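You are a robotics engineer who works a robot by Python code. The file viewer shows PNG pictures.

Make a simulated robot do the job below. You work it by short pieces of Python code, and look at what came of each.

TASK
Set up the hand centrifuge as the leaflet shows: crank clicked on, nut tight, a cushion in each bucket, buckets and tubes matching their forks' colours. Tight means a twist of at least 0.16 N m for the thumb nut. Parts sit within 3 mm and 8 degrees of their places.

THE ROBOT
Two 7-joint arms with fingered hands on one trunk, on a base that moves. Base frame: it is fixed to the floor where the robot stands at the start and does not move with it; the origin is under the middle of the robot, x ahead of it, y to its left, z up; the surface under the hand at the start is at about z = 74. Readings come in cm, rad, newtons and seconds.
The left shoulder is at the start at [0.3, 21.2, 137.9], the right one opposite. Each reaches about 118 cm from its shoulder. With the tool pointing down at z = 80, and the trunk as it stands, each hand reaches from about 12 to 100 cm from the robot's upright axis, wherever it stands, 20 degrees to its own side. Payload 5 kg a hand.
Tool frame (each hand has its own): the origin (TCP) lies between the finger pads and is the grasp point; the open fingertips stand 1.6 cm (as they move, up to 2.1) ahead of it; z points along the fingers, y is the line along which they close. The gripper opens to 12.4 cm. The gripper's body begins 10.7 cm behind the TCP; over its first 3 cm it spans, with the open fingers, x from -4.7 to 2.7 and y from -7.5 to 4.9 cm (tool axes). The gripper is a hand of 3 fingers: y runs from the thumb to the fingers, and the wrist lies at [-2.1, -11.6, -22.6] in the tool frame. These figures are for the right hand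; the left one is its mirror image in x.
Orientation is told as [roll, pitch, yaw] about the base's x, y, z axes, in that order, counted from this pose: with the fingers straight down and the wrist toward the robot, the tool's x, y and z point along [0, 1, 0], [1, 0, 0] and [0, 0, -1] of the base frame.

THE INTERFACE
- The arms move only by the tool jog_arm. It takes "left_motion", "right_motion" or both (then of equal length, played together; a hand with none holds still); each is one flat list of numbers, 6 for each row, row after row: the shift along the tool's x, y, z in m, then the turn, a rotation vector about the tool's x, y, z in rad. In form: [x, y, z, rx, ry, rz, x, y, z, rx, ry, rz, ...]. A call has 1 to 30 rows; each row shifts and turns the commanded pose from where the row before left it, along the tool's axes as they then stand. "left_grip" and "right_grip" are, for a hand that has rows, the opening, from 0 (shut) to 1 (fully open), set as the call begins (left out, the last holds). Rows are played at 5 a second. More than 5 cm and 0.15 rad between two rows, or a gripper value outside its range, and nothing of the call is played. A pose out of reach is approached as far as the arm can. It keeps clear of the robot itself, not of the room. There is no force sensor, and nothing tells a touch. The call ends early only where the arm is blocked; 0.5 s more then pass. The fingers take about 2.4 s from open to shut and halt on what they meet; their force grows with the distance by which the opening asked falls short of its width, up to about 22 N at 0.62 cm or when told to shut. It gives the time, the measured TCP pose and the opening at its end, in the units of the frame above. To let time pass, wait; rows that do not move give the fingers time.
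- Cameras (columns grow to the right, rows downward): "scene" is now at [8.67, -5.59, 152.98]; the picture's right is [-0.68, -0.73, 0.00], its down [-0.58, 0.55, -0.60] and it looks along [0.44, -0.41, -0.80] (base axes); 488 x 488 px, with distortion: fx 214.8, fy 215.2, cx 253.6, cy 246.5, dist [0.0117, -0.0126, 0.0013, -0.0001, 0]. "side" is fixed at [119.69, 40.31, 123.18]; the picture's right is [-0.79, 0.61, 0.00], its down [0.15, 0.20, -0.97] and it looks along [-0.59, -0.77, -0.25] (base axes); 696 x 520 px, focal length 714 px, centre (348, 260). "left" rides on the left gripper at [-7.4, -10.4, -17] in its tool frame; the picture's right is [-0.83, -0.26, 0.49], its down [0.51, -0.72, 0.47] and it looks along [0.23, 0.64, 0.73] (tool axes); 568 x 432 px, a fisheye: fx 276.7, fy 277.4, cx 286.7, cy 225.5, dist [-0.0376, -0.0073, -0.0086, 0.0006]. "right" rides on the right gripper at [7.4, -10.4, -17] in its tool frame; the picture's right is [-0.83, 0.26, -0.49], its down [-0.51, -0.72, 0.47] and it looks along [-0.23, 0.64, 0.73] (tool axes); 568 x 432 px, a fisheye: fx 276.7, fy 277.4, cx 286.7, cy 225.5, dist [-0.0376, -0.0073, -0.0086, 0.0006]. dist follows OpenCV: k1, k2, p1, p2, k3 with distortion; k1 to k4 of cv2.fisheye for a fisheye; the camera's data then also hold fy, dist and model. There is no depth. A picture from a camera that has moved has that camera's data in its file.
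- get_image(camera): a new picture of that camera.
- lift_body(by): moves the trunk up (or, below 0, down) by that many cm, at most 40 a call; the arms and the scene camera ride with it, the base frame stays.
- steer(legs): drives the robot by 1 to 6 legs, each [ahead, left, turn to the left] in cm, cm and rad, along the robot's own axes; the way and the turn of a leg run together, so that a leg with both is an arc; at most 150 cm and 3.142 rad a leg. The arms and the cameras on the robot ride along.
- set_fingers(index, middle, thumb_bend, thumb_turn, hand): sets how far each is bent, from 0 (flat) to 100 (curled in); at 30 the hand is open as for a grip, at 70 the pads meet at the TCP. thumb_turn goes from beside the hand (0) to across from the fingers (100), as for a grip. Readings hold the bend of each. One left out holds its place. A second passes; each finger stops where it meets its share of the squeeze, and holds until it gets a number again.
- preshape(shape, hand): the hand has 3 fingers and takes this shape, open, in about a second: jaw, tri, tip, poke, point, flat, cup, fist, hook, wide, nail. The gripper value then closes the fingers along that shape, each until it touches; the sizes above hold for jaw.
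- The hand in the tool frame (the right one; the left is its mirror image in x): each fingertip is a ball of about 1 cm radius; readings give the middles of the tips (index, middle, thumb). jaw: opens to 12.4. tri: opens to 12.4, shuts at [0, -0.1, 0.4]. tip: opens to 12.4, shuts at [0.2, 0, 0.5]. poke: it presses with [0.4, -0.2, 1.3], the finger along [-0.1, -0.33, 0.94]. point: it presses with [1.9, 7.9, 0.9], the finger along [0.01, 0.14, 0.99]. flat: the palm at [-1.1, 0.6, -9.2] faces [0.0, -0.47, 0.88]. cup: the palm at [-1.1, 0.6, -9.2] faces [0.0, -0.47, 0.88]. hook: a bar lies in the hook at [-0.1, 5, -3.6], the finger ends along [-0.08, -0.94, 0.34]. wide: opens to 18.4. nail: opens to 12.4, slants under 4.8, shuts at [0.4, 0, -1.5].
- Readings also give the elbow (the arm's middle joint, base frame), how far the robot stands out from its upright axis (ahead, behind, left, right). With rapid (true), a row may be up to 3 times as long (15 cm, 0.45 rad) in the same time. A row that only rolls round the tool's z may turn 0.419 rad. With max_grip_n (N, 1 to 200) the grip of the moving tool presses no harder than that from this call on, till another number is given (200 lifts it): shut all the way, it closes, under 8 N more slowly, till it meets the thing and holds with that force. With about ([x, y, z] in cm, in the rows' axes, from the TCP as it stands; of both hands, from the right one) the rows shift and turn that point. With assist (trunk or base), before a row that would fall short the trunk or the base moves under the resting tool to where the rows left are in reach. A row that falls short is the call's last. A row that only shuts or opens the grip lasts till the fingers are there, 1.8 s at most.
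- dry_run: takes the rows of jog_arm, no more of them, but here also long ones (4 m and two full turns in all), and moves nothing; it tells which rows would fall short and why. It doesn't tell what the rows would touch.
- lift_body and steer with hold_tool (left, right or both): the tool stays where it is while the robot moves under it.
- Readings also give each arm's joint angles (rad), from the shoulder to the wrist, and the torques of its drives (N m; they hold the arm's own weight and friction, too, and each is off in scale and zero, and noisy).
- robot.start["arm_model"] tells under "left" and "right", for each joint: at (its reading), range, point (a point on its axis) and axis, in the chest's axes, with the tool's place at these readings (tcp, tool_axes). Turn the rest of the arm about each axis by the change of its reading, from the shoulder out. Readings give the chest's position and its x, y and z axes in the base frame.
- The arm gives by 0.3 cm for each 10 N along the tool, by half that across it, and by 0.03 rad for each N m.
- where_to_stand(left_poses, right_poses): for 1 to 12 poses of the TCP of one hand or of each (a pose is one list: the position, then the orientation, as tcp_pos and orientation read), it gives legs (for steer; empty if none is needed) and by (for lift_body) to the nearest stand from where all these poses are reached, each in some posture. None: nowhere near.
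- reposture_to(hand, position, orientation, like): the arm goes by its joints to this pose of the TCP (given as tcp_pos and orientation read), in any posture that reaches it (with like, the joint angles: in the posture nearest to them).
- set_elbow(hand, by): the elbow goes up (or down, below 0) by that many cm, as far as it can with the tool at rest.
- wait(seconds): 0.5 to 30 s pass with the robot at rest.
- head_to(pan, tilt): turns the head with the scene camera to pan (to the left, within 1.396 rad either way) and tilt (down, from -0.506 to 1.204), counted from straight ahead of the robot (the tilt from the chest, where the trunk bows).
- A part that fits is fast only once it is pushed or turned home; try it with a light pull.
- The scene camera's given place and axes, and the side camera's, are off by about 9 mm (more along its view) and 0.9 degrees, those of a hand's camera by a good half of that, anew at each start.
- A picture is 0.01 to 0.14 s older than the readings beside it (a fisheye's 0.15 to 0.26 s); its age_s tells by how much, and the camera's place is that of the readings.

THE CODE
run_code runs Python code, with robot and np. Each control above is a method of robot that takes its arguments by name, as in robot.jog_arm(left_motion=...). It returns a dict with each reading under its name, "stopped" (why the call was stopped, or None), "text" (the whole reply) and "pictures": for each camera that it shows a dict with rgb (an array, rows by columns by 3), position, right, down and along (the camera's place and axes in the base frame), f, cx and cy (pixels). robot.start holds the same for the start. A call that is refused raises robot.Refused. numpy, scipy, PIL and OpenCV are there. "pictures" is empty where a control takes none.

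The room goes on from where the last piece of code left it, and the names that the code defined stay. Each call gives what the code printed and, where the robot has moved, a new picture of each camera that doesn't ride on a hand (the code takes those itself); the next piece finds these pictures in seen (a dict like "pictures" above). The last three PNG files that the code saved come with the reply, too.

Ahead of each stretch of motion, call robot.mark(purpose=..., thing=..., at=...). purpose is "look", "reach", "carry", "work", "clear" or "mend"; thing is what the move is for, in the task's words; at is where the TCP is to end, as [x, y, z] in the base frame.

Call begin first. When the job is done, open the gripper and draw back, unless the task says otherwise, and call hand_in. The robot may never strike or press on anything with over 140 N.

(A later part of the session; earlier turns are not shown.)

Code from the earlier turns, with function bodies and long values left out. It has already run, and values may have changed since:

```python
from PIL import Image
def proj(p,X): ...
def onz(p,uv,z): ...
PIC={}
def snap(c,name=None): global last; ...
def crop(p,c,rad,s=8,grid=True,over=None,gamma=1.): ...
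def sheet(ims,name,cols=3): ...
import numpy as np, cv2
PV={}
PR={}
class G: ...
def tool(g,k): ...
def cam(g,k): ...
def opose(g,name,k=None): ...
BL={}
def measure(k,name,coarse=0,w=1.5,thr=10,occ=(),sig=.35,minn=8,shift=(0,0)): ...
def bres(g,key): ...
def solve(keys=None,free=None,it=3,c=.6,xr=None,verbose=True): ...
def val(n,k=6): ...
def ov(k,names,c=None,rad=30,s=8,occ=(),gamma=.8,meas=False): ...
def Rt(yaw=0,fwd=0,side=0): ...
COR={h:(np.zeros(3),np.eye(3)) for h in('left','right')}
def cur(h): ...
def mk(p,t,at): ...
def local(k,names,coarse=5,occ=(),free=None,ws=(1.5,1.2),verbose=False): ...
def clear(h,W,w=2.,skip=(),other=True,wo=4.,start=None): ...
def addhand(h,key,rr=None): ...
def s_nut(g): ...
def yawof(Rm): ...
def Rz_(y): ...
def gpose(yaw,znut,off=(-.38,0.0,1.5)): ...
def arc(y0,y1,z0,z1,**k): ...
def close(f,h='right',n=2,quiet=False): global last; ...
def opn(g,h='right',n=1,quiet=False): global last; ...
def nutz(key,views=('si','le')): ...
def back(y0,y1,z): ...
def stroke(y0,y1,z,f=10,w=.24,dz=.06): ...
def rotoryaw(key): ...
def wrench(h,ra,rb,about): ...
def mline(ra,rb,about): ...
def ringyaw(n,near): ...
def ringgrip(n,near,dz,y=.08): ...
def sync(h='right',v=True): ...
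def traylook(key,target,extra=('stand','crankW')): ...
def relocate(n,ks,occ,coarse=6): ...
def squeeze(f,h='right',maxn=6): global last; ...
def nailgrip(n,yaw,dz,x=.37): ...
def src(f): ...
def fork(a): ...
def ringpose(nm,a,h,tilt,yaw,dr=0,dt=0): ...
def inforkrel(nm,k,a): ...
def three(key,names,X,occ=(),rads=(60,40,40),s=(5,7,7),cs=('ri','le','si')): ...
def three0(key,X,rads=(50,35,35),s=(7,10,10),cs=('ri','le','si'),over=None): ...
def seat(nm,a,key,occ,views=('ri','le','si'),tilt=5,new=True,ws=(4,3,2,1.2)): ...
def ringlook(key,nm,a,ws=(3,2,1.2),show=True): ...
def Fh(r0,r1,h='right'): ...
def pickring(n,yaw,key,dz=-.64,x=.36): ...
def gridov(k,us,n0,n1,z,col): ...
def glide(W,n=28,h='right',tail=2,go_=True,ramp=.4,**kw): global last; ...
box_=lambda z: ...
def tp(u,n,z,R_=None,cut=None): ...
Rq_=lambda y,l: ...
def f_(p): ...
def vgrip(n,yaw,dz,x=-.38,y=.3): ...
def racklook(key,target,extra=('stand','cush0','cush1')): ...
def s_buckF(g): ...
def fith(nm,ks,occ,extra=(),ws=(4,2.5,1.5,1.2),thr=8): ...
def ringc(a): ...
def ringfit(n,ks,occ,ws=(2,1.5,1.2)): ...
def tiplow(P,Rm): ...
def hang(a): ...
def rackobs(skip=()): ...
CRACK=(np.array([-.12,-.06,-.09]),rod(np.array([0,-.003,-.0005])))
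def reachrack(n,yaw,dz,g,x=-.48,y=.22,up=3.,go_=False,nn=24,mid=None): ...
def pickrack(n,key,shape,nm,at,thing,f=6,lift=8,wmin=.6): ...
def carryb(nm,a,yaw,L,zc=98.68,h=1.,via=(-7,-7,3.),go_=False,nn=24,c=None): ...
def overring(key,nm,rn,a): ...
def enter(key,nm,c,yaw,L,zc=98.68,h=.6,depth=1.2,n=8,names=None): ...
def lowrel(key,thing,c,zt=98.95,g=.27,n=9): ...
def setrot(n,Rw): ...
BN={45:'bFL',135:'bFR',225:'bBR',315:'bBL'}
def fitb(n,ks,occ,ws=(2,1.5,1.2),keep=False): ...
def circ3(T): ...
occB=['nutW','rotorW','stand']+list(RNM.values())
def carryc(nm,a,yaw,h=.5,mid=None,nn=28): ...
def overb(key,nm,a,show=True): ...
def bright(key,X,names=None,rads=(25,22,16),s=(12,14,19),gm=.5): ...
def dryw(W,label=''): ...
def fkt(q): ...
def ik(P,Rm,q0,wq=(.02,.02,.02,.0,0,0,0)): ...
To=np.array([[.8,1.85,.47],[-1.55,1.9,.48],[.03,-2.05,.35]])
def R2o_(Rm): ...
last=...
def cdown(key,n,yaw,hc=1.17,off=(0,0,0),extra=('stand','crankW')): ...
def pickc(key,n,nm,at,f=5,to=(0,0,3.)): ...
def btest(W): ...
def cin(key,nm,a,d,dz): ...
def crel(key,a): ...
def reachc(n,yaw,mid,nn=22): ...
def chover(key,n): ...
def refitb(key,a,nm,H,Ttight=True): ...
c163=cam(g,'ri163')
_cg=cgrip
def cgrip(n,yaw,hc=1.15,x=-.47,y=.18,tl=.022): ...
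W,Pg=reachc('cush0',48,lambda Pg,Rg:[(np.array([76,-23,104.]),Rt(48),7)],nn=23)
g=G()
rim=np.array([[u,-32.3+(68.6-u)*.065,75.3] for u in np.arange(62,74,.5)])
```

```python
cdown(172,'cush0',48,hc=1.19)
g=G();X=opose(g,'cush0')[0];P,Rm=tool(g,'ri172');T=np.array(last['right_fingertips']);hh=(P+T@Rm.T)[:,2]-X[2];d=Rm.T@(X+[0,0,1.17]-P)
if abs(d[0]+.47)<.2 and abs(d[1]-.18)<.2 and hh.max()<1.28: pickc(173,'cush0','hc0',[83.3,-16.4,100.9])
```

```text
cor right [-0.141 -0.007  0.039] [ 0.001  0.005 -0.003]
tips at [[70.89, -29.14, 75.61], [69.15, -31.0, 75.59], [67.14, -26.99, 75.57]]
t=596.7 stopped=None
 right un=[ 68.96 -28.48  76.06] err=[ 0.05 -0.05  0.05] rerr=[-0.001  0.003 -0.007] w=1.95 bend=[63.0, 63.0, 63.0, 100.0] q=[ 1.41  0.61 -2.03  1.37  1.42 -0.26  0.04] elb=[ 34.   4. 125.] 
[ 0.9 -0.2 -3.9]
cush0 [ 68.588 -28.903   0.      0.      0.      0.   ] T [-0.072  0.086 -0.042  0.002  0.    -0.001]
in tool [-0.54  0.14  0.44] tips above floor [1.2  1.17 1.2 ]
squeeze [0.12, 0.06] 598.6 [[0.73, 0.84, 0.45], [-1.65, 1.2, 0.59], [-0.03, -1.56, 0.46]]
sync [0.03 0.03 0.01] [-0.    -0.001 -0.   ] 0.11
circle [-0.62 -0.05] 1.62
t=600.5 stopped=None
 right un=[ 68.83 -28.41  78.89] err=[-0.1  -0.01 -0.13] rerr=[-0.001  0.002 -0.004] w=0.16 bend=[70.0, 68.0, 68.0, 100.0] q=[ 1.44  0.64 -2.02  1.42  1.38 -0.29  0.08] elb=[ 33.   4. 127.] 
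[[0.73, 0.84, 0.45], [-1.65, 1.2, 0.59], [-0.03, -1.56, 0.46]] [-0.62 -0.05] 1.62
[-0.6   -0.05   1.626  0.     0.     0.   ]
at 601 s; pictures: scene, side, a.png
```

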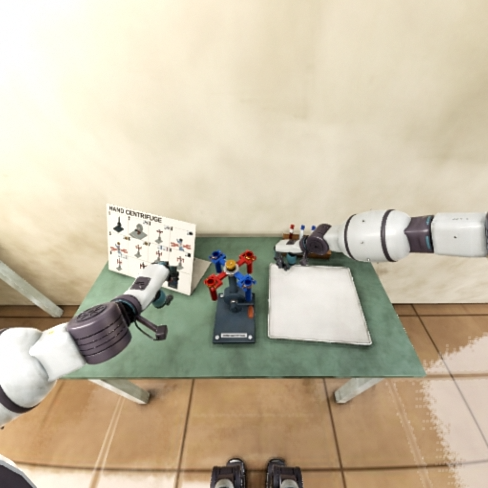

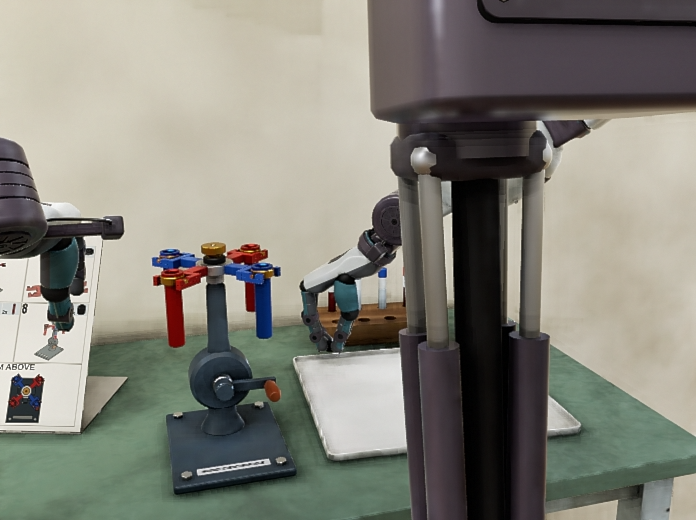

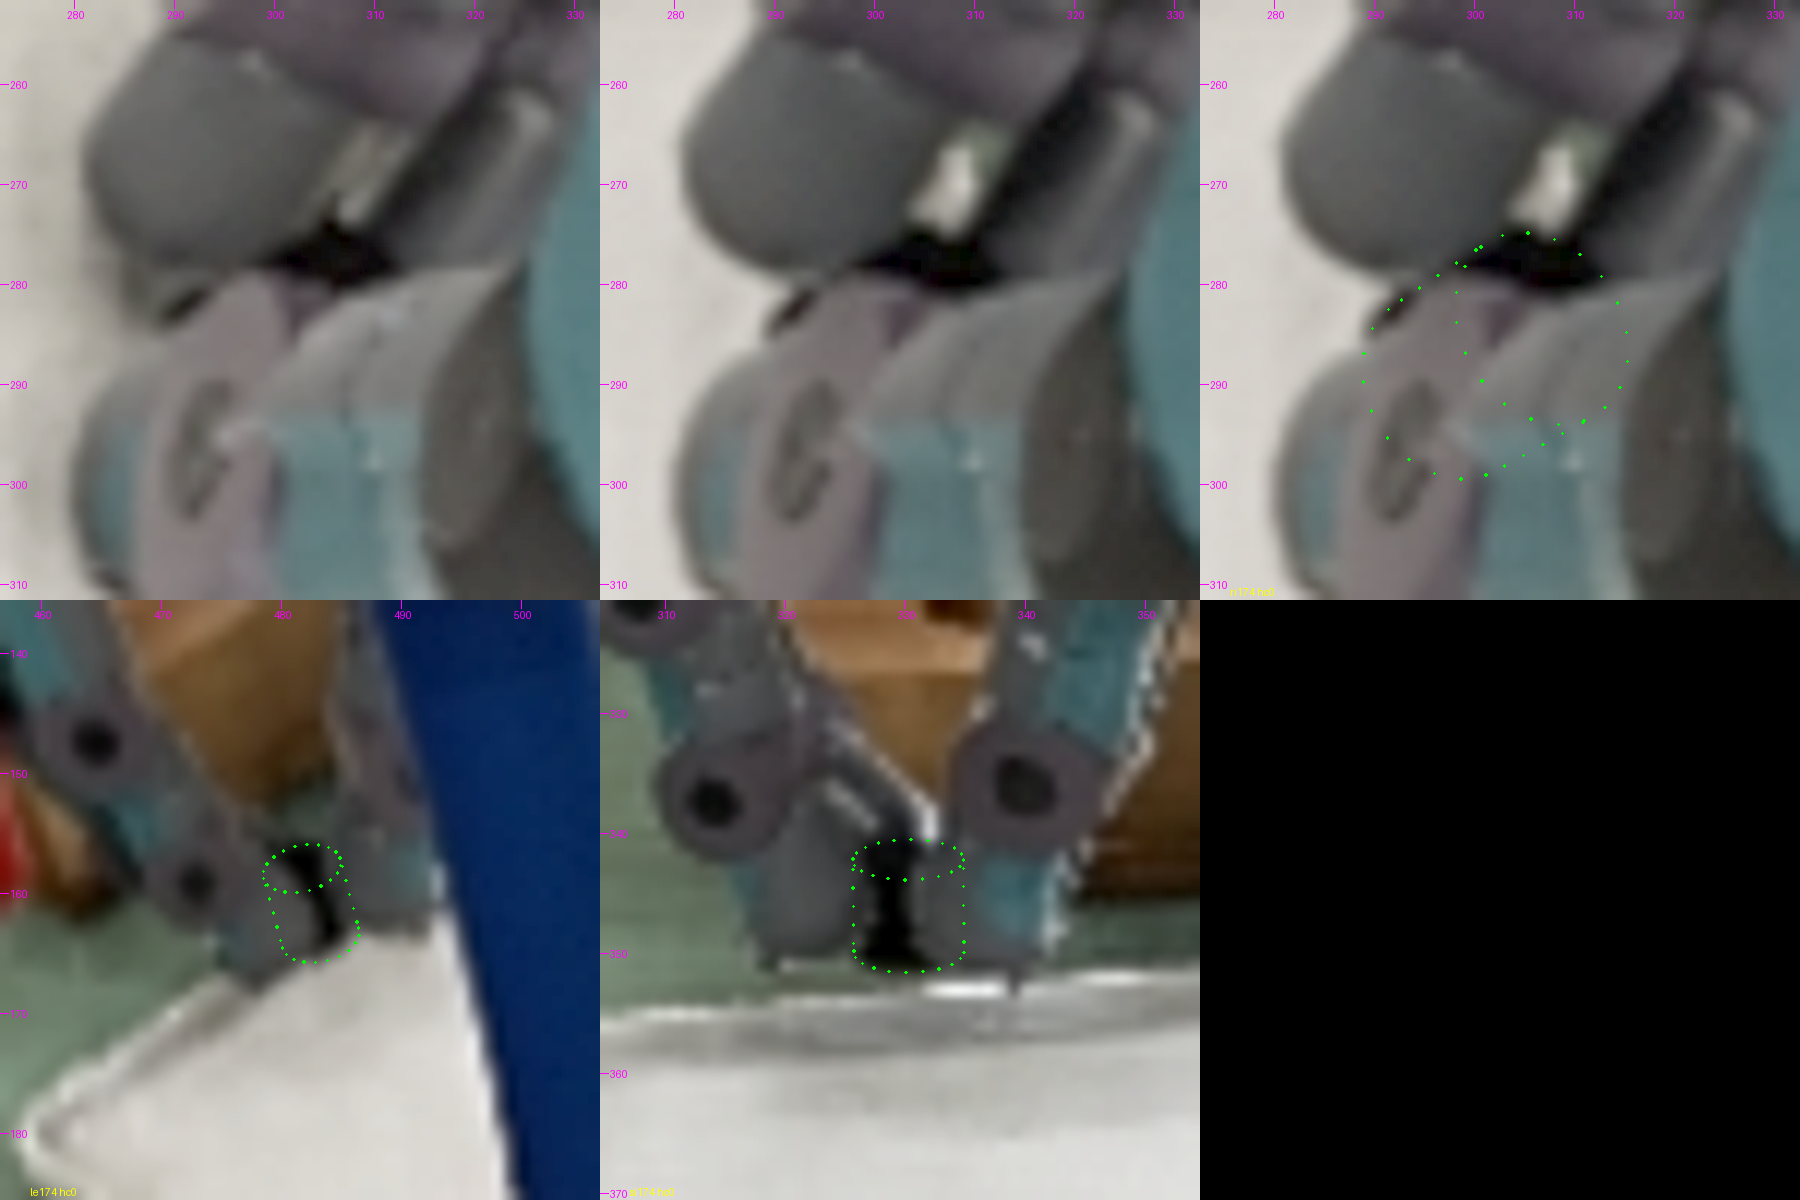

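```python
PV['hc0.0']=-.53;PV['hc0.1']=.02
Hs={k:addhand('right',k,PIC['ri%d'%k]['r']) for k in(124,162,170,146)}
allb=list(BN.values());n='bBR'
for k in(124,162,170): local('ri%d'%k,['rotorW'],coarse=3,occ=[Hs[k],'nutW']+allb)
local('le171',['rotorW','stand'],coarse=3,occ=['nutW','crankW']+allb)
for i,v in enumerate((83.06,-16.88,99.27,0,0)): PV['bBR.%d'%i]=v
PR['bBR.3']=(0,.004);PR['bBR.4']=(0,.004)
for kk in [q for q in BL if q[1]==n]: BL.pop(kk)
for w in(2,1.5,1.2):
    for k in(124,162): measure('ri%d'%k,n,w=w,occ=[Hs[k]]+occB+[x for x in allb if x!=n])
    for k in('le171','si171'): measure(k,n,w=w,occ=occB+[x for x in allb if x!=n])
    solve([q for q in BL if q[1]==n],lambda x:x.startswith(n+'.'),verbose=False)
print(val(n),[(q[0],len(BL[q]['i']),float(np.median(np.abs(bres(G(),q))).round(2))) for q in BL if q[1]==n])
X=opose(G(),n)[0]
sheet([ov(k,[n],c=proj(cam(G(),k),X[None])[0],rad=25,s=12,gamma=.7) for k in('ri124','le171','si171')],'a.png',3)
W=carryc('hc0',225,45,mid=lambda P,Rg,Ph,Rh:[(np.array([71,-26,104.5]),Rt(45),9)],nn=22);print(btest(W))
```

```text
[ 83.075 -16.907  99.276   0.001  -0.01    0.   ] [('ri124', 67, 0.33), ('le171', 84, 0.22), ('si171', 99, 0.26)]
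{'column': (5.0, 0, [83.0, -16.0, 105.0]), 'rotor': (4.3, 0, [83.0, -16.0, 105.0]), 'hang': (3.7, 10, [83.0, -17.0, 105.0]), 'table': (3.0, 10, [69.0, -28.0, 79.0])}
max step [2.897 0.007] every row is in reach
branch every row is in reach
True
at 601 s; pictures: scene, side, a.png
```

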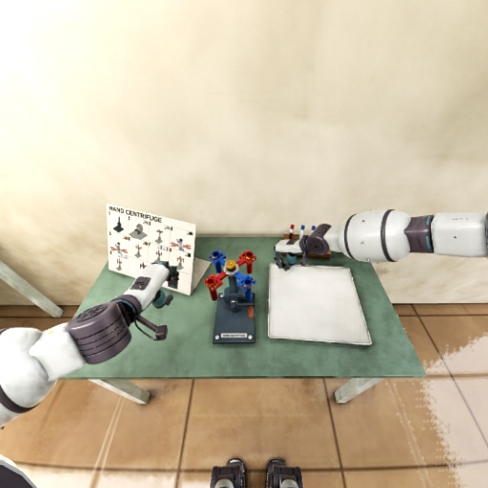

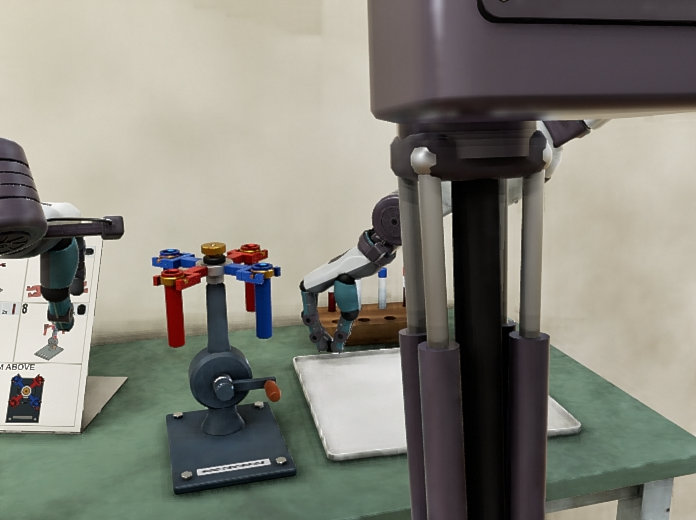

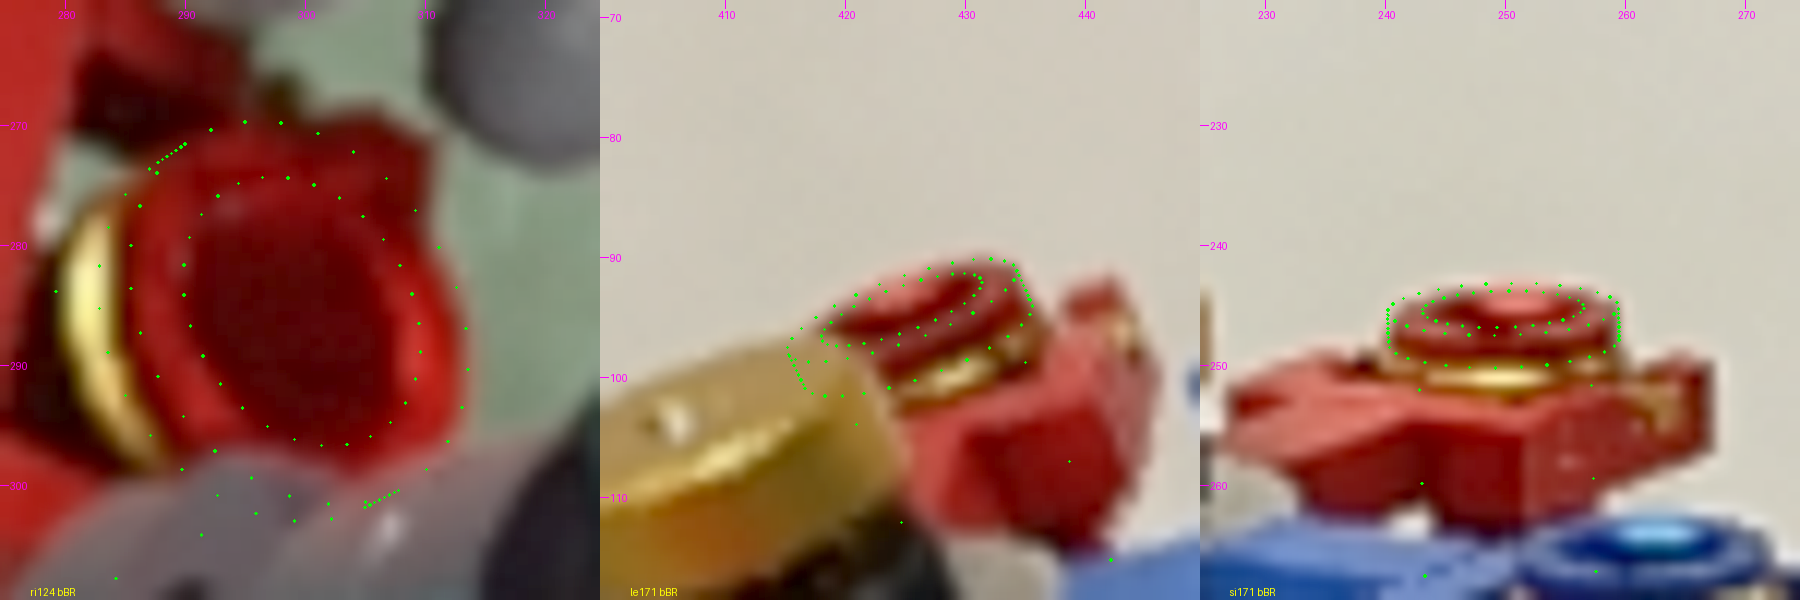

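```python
glide(W,n=22,tail=3);print(last['right_fingertips'],circ3(last['right_fingertips']))
H=overb(175,'hc0',225)
X=opose(G(),'bBR')[0]+[0,0,.6]
sheet(bright(175,X,gm=.6)+bright(175,X,['hc0','bBR'],gm=.6),'a.png',3)
```

```text
t=606.0 stopped=None
 right un=[ 83.46 -16.44 101.46] err=[ 0.01  0.02 -0.03] rerr=[-0.007 -0.004 -0.001] w=0.24 bend=[70.0, 68.0, 68.0, 100.0] q=[ 1.67  0.66 -1.87  2.    0.91 -0.77  0.85] elb=[ 32.   3. 136.] 
[[0.83, 0.85, 0.48], [-1.5, 1.26, 0.58], [-0.1, -1.63, 0.41]] (array([-0.53, -0.05]), 1.63)
T [-0.038 -0.065 -0.03   0.     0.002  0.003] part [ 83.07 -16.9   99.86] mouth [ 83.08 -16.91  99.28] diff [-0.    0.01  0.59]
at 606 s; pictures: scene, side, a.png
```

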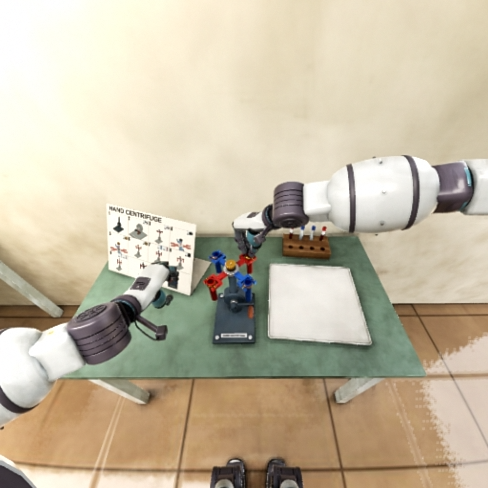

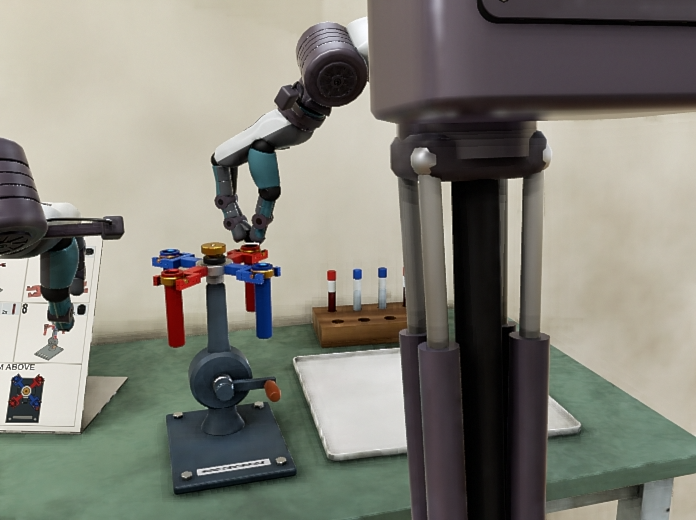

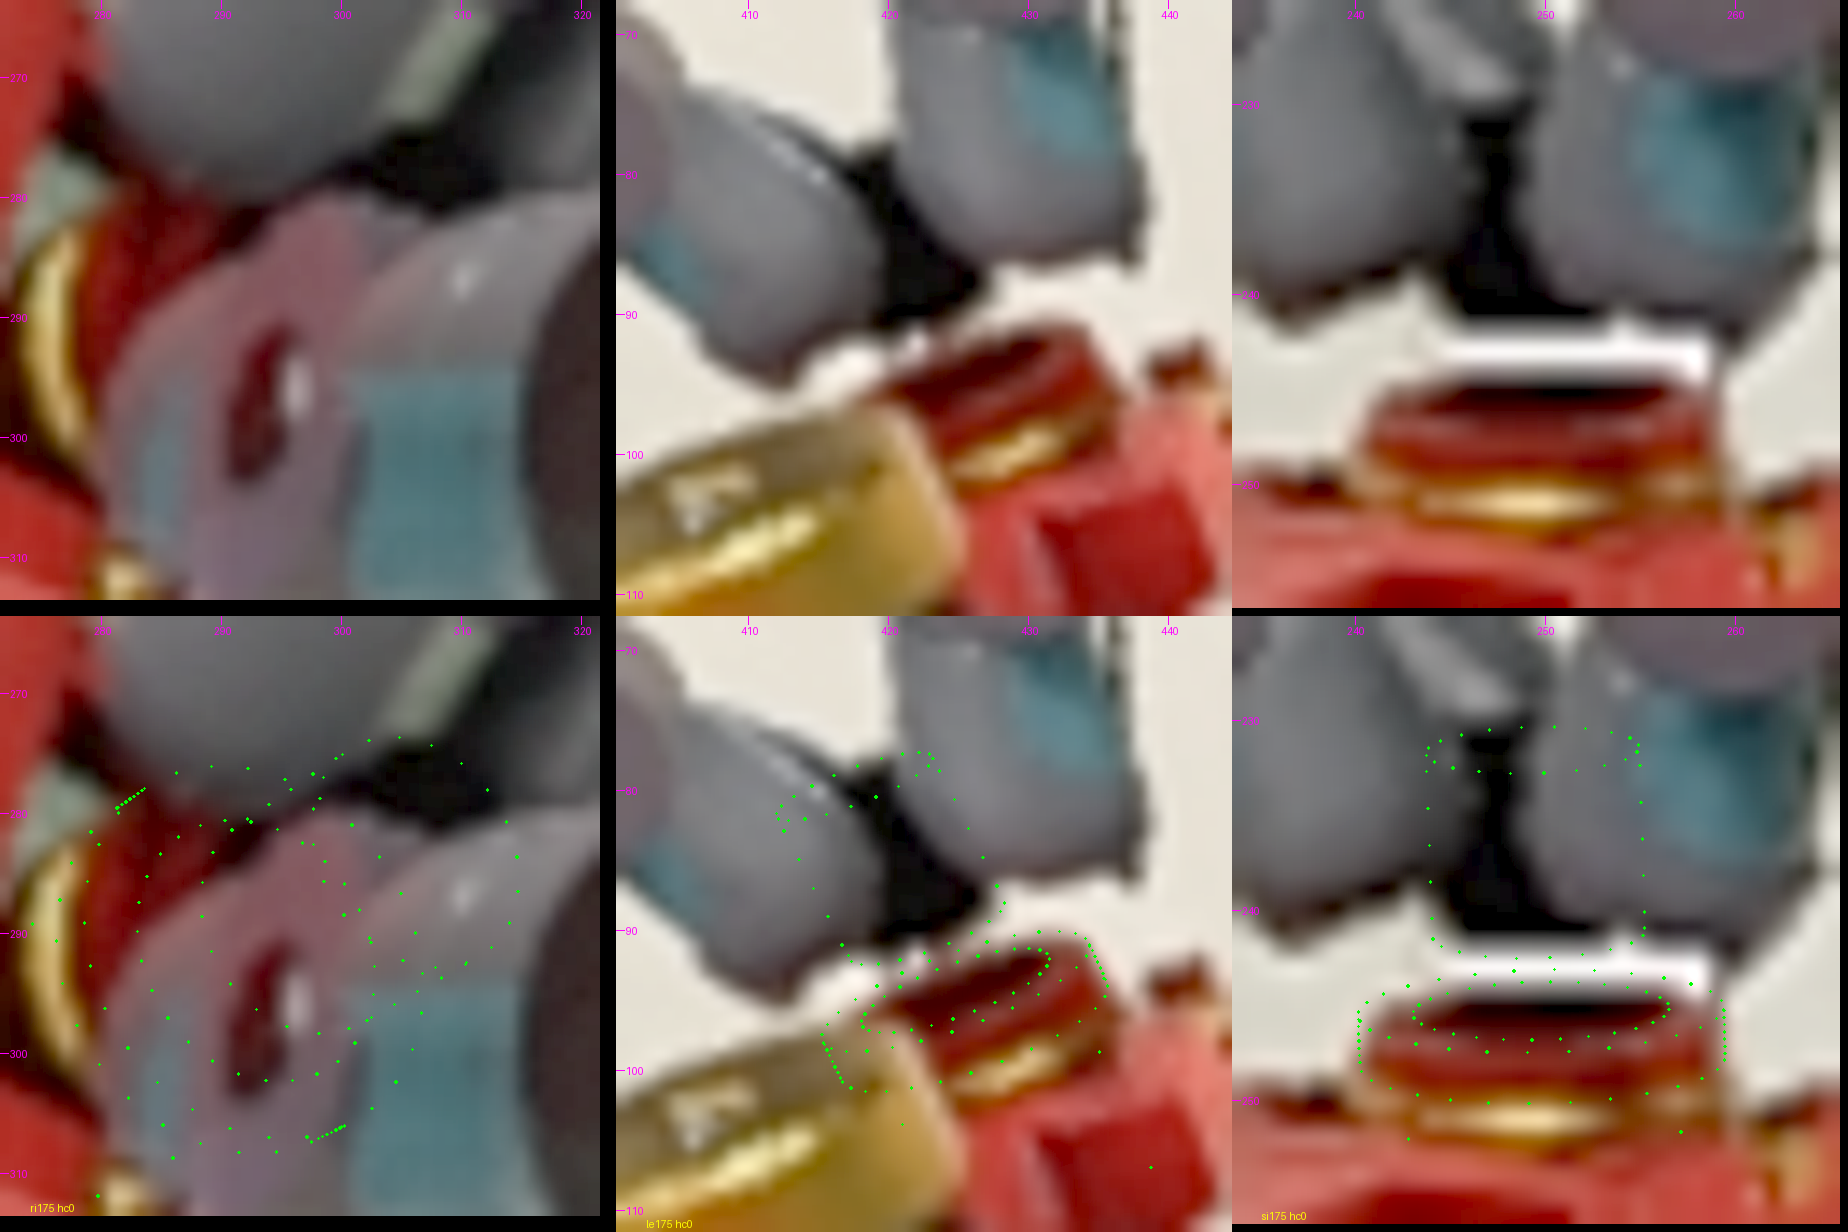

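```python
cin(176,'hc0',225,(0,0),.68)
im=Image.open('a.png').crop((0,616,1848,1232))
g=G();d=opose(g,'hc0','ri176')[0]-opose(g,'bBR')[0]
if np.hypot(d[0],d[1])<.11 and d[2]<.03:
    crel(177,225);im2=Image.open('a.png');sheet([im,im2],'a.png',1)
```

```text
t=607.7 stopped=None
 right un=[ 83.35 -16.32 100.75] err=[-0.1   0.14 -0.06] rerr=[-0.007 -0.004 -0.001] w=0.13 bend=[70.0, 68.0, 69.0, 100.0] q=[ 1.67  0.66 -1.89  2.    0.9  -0.75  0.87] elb=[ 33.   3. 136.] 
[-0.   0.1 -0.4] [[0.85, 0.89, 0.51], [-1.66, 1.15, 0.62], [0.02, -1.43, 0.39]] (array([-0.5 ,  0.07]), 1.58)
T [ 0.033 -0.048  0.002  0.     0.002  0.004] part [ 83.09 -16.91  99.23] mouth [ 83.08 -16.91  99.28] diff [ 0.01 -0.   -0.04]
t=609.0 stopped=None
 right un=[ 83.35 -16.32 100.74] err=[-0.1   0.14 -0.07] rerr=[-0.007 -0.004 -0.001] w=1.68 bend=[65.0, 65.0, 65.0, 100.0] q=[ 1.67  0.66 -1.89  2.    0.9  -0.75  0.87] elb=[ 33.   3. 136.] 
[[0.9, 1.87, 0.47], [-1.67, 1.77, 0.5], [0.03, -2.0, 0.4]]
sync [-0.06 -0.03 -0.  ] [-0. -0.  0.] 0.11
at 609 s; pictures: scene, side, a.png
```

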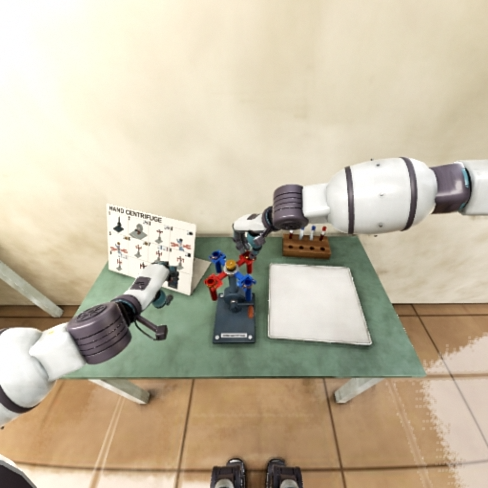

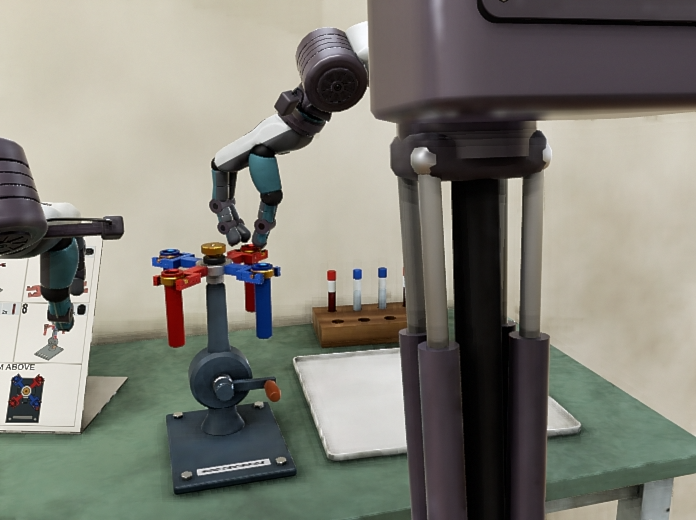

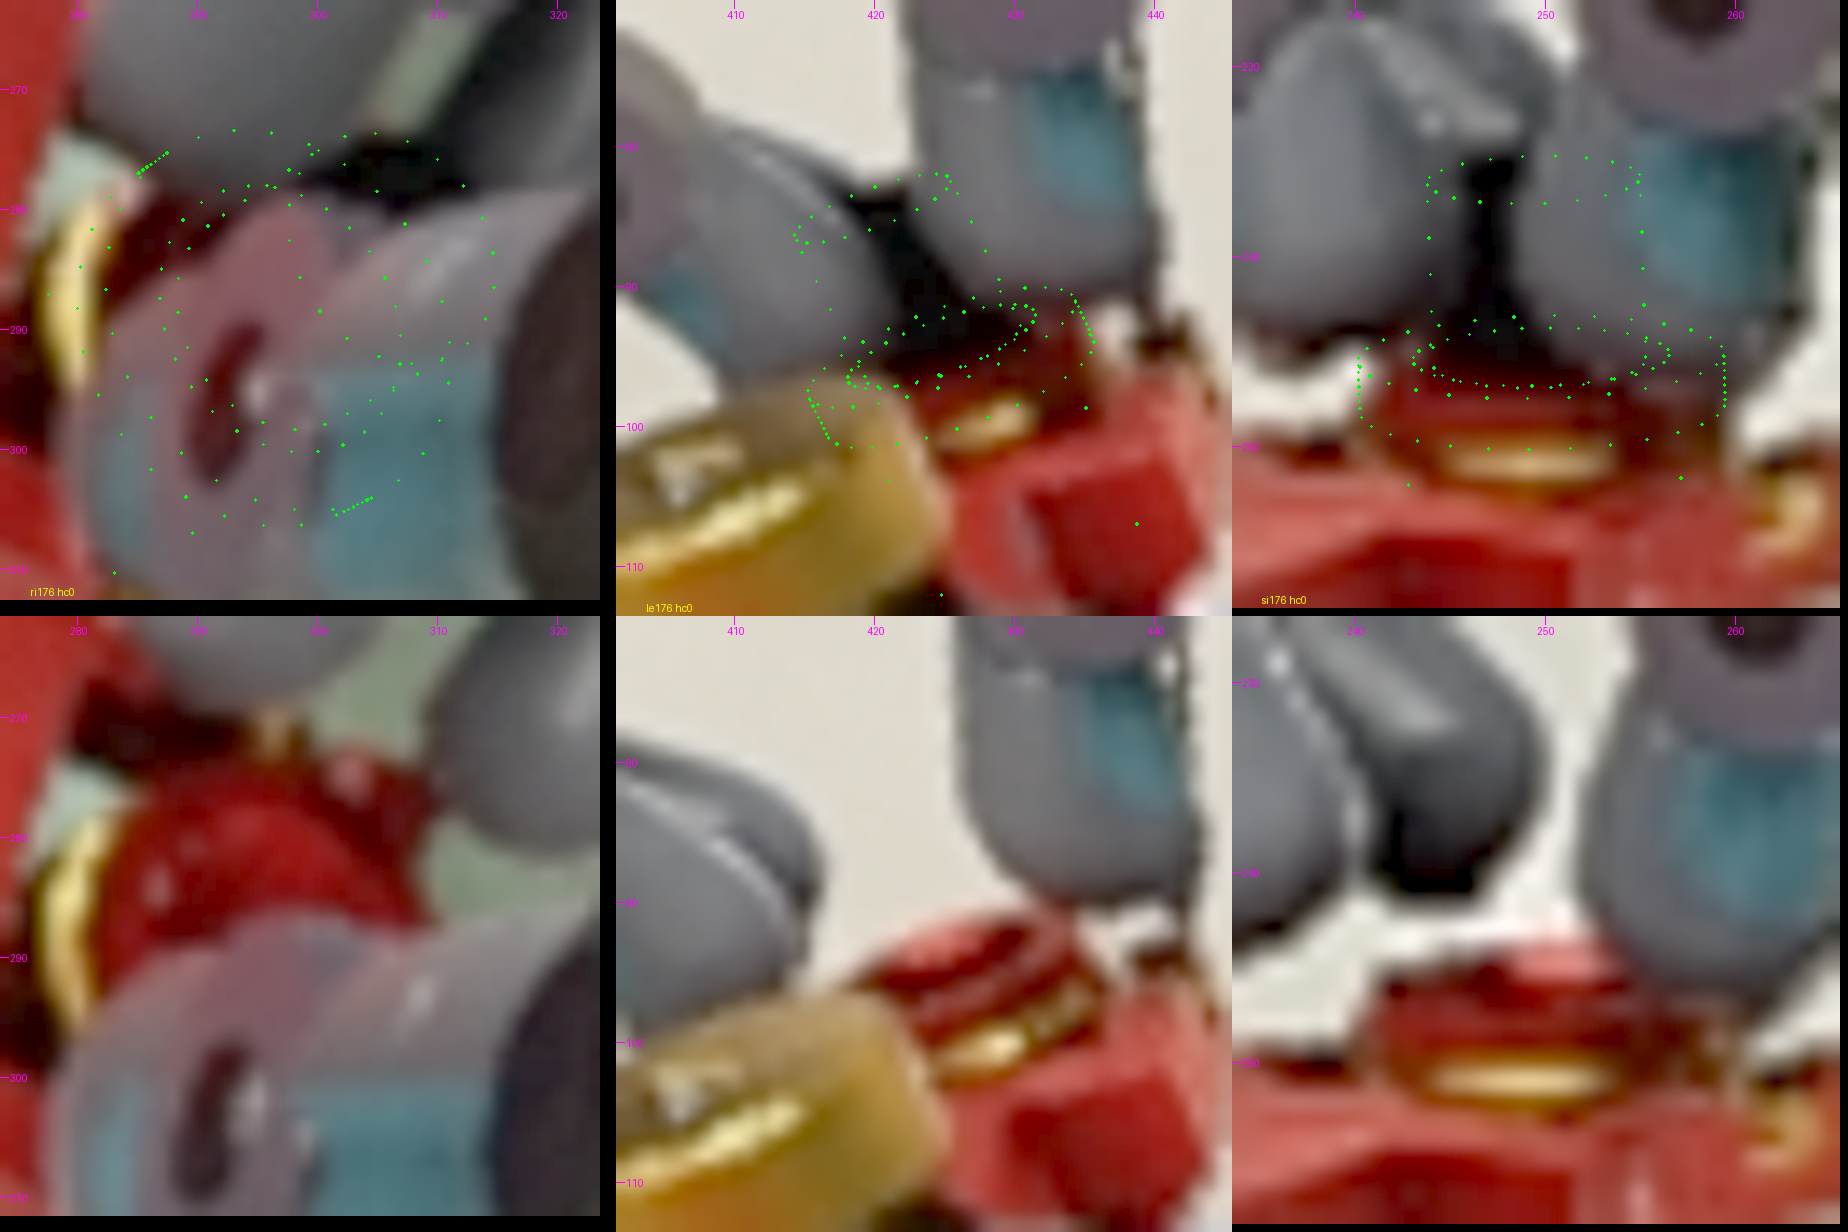

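```python
def tgrip(n,yaw,dz=-.9,x=-.5,y=.17,tl=.035):
    return _cg(n,yaw,dz,x,y,tl)
def reacht(n,yaw,mid=(),nn=24,g=.2):
    COR['right']=CRACK;rackobs((n,));P,Rc=cur('right');Pg,Rg=tgrip(n,yaw)
    W=[(P+[0,0,4.8],Rc,2.5)]+list(mid)+[(Pg+[0,0,7.5],Rg,5),(Pg+[0,0,2.5],Rg,.5),(Pg,Rg)]
    clear('right',W[1:],w=g*12.4,start=W[0][:2]);glide(W,n=nn,go_=False)
    print(btest(W+[(Pg+[0,0,10],Rg),(np.array([80,-22,113.]),Rt(45))]));return W
for yaw in(28,38): W=reacht('tube0',yaw)
g=G();c=cam(g,'ri137')
print([onz(c,np.array(q,float),74.15)[0].round(1).tolist() for q in((150,52),(200,105),(400,355))])
c=cam(g,'sc149');print([onz(c,np.array(q,float),74.15)[0].round(1).tolist() for q in((270,236),(340,235))])
sheet([Image.fromarray(PIC['ri137']['rgb']).resize((1136,864))],'a.png',1)
```

```text
{'column': (5.9, 0, [83.0, -17.0, 106.0]), 'rack': (2.6, 11, [64.0, -47.0, 85.0]), 'rotor': (4.5, 0, [81.0, -21.0, 104.0]), 'hang': (4.2, 10, [82.0, -19.0, 105.0]), 'wall': (2.3, 9, [64.0, -47.0, 91.0])}
max step [3.117 0.024] every row is in reach
branch every row is in reach
True
{'column': (5.9, 0, [83.0, -17.0, 106.0]), 'rack': (2.1, 11, [64.0, -47.0, 85.0]), 'rotor': (4.4, 0, [81.0, -21.0, 104.0]), 'hang': (4.2, 10, [82.0, -19.0, 105.0]), 'wall': (2.5, 9, [64.0, -47.0, 91.0])}
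max step [3.127 0.01 ] every row is in reach
branch every row is in reach
True
[[96.8, -50.0, 74.2], [77.7, -51.5, 74.2], [29.5, -52.1, 74.2]]
[[71.4, -54.2, 74.2], [33.1, -55.0, 74.2]]
at 609 s; pictures: scene, side, a.png
```

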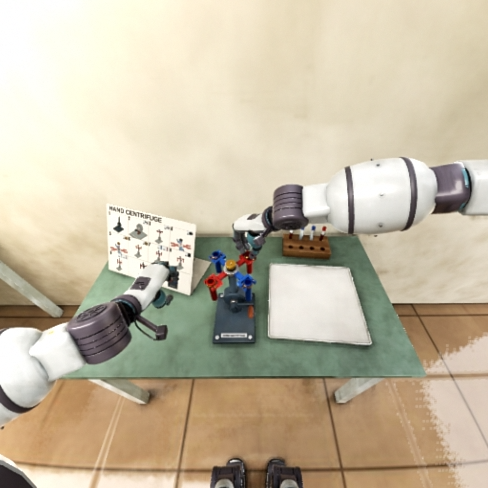

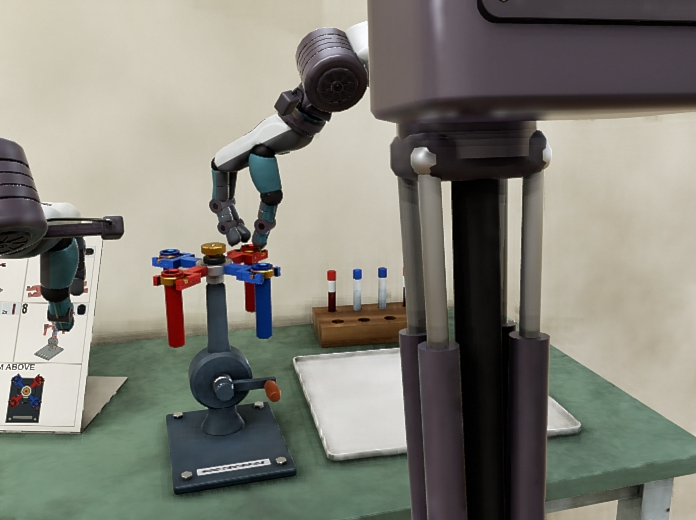

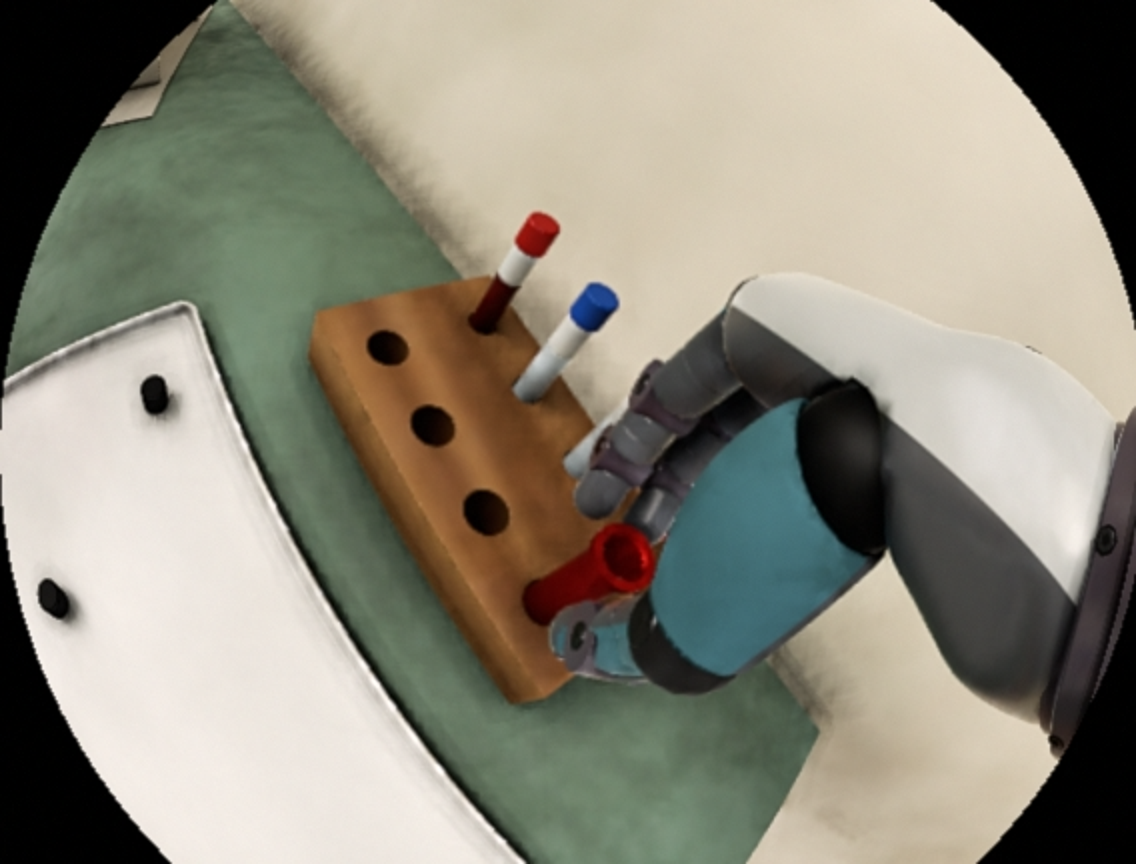

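```python
c=cam(g,'ri137')
print('edge',[onz(c,np.array(q,float)/2,74.15)[0].round(1).tolist() for q in((232,8),(330,125),(400,203),(455,270),(775,672),(818,732))])
snap('scene','sc177');c=cam(G(),'sc177')
ims=[crop(PIC['sc177'],(440,305),(48,25),8),crop(PIC['sc177'],(45,320),(45,25),8),crop(PIC['sc177'],(320,238),(48,25),8),crop(PIC['ri156'],(330,120),(96,50),4)]
sheet(ims,'a.png',2)
for q in((420,304),(470,304),(10,316),(50,317)): print(q,onz(c,np.array(q,float),0.)[0].round(1))
```

```text
edge [[136.8, -51.1, 74.2], [91.8, -51.4, 74.2], [78.5, -52.0, 74.2], [70.3, -52.0, 74.2], [33.4, -52.4, 74.2], [26.7, -52.2, 74.2]]
(420, 304) [-51.6 -54.7   0. ]
(470, 304) [-92.  -54.4   0. ]
(10, 316) [267.1 -45.1   0. ]
(50, 317) [235.  -44.5   0. ]
at 609 s; pictures: a.png
```

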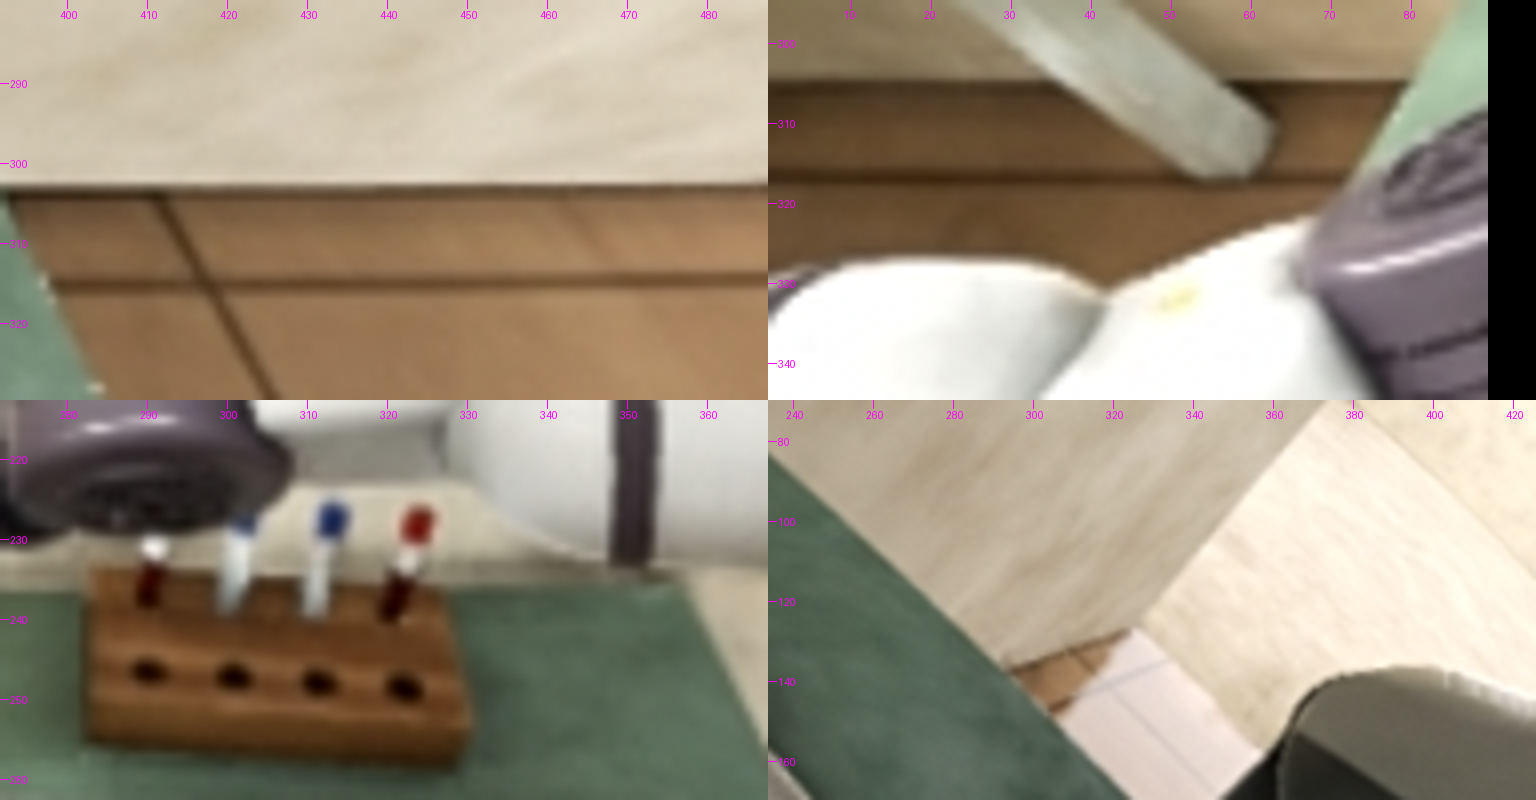

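```python
g=G()
print([onz(cam(g,'ri156'),np.array(q,float),0.)[0].round(1).tolist() for q in((294,136.3),(324,126.5))])
# where would the wall's foot show in stored hand pictures?
best=[]
for k in PIC:
    if k[:2] in('ri','le') and ('T'+k+'.0') in PV:
        ck=cam(g,k);pts=np.array([[u,-54,0.] for u in np.arange(-150,300,10)]);d=pts-ck['position'];t=(74-ck['position'][2])/d[:,2];Xt=ck['position']+d*t[:,None]
        ok=((Xt[:,0]<22)|(Xt[:,0]>160))&(d@ck['along']>.55*np.linalg.norm(d,axis=1));uv=proj(ck,pts);ok&=(uv[:,1]>10)&(uv[:,1]<420)
        if ok.any(): best.append((round(float(np.linalg.norm(d[ok],axis=1).min())),k,uv[ok][np.linalg.norm(d[ok],axis=1).argmin()].round().tolist()))
best.sort();print(best[:25])
ims=[]
for dd,k,uv in best[:40:5][:6]:
    ims.append(crop(PIC[k],uv,50,6,over=[(proj(cam(g,k),np.array([[u,n_,0.] for u in np.arange(-150,300,5)])),col) for n_,col in((-52,(255,0,0)),(-56,(0,0,255)))]))
sheet(ims,'a.png',3)
```

```text
[[-101.1, -56.5, 0.0], [-148.7, -56.7, 0.0]]
[(146, 'ri3', [322.0, 305.0]), (148, 'ri1', [231.0, 270.0]), (173, 'ri4', [366.0, 233.0]), (175, 'le2', [223.0, 329.0]), (188, 'ri7', [389.0, 228.0]), (209, 'ri156', [310.0, 134.0]), (209, 'ri159', [303.0, 130.0]), (213, 'ri5', [413.0, 221.0]), (213, 'ri6', [413.0, 222.0]), (222, 'ri128', [169.0, 91.0]), (223, 'ri127', [170.0, 97.0]), (225, 'ri157', [317.0, 122.0]), (225, 'ri158', [318.0, 122.0]), (226, 'ri97', [167.0, 62.0]), (227, 'ri143', [223.0, 115.0]), (227, 'ri42', [88.0, 77.0]), (227, 'ri45', [88.0, 77.0]), (228, 'ri139', [221.0, 121.0]), (228, 'ri141', [218.0, 119.0]), (228, 'ri142', [218.0, 119.0]), (228, 'ri46', [120.0, 73.0]), (228, 'ri47', [121.0, 73.0]), (228, 'ri48', [121.0, 73.0]), (228, 'ri49', [121.0, 74.0]), (228, 'ri50', [122.0, 73.0])]
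at 609 s; pictures: a.png
```

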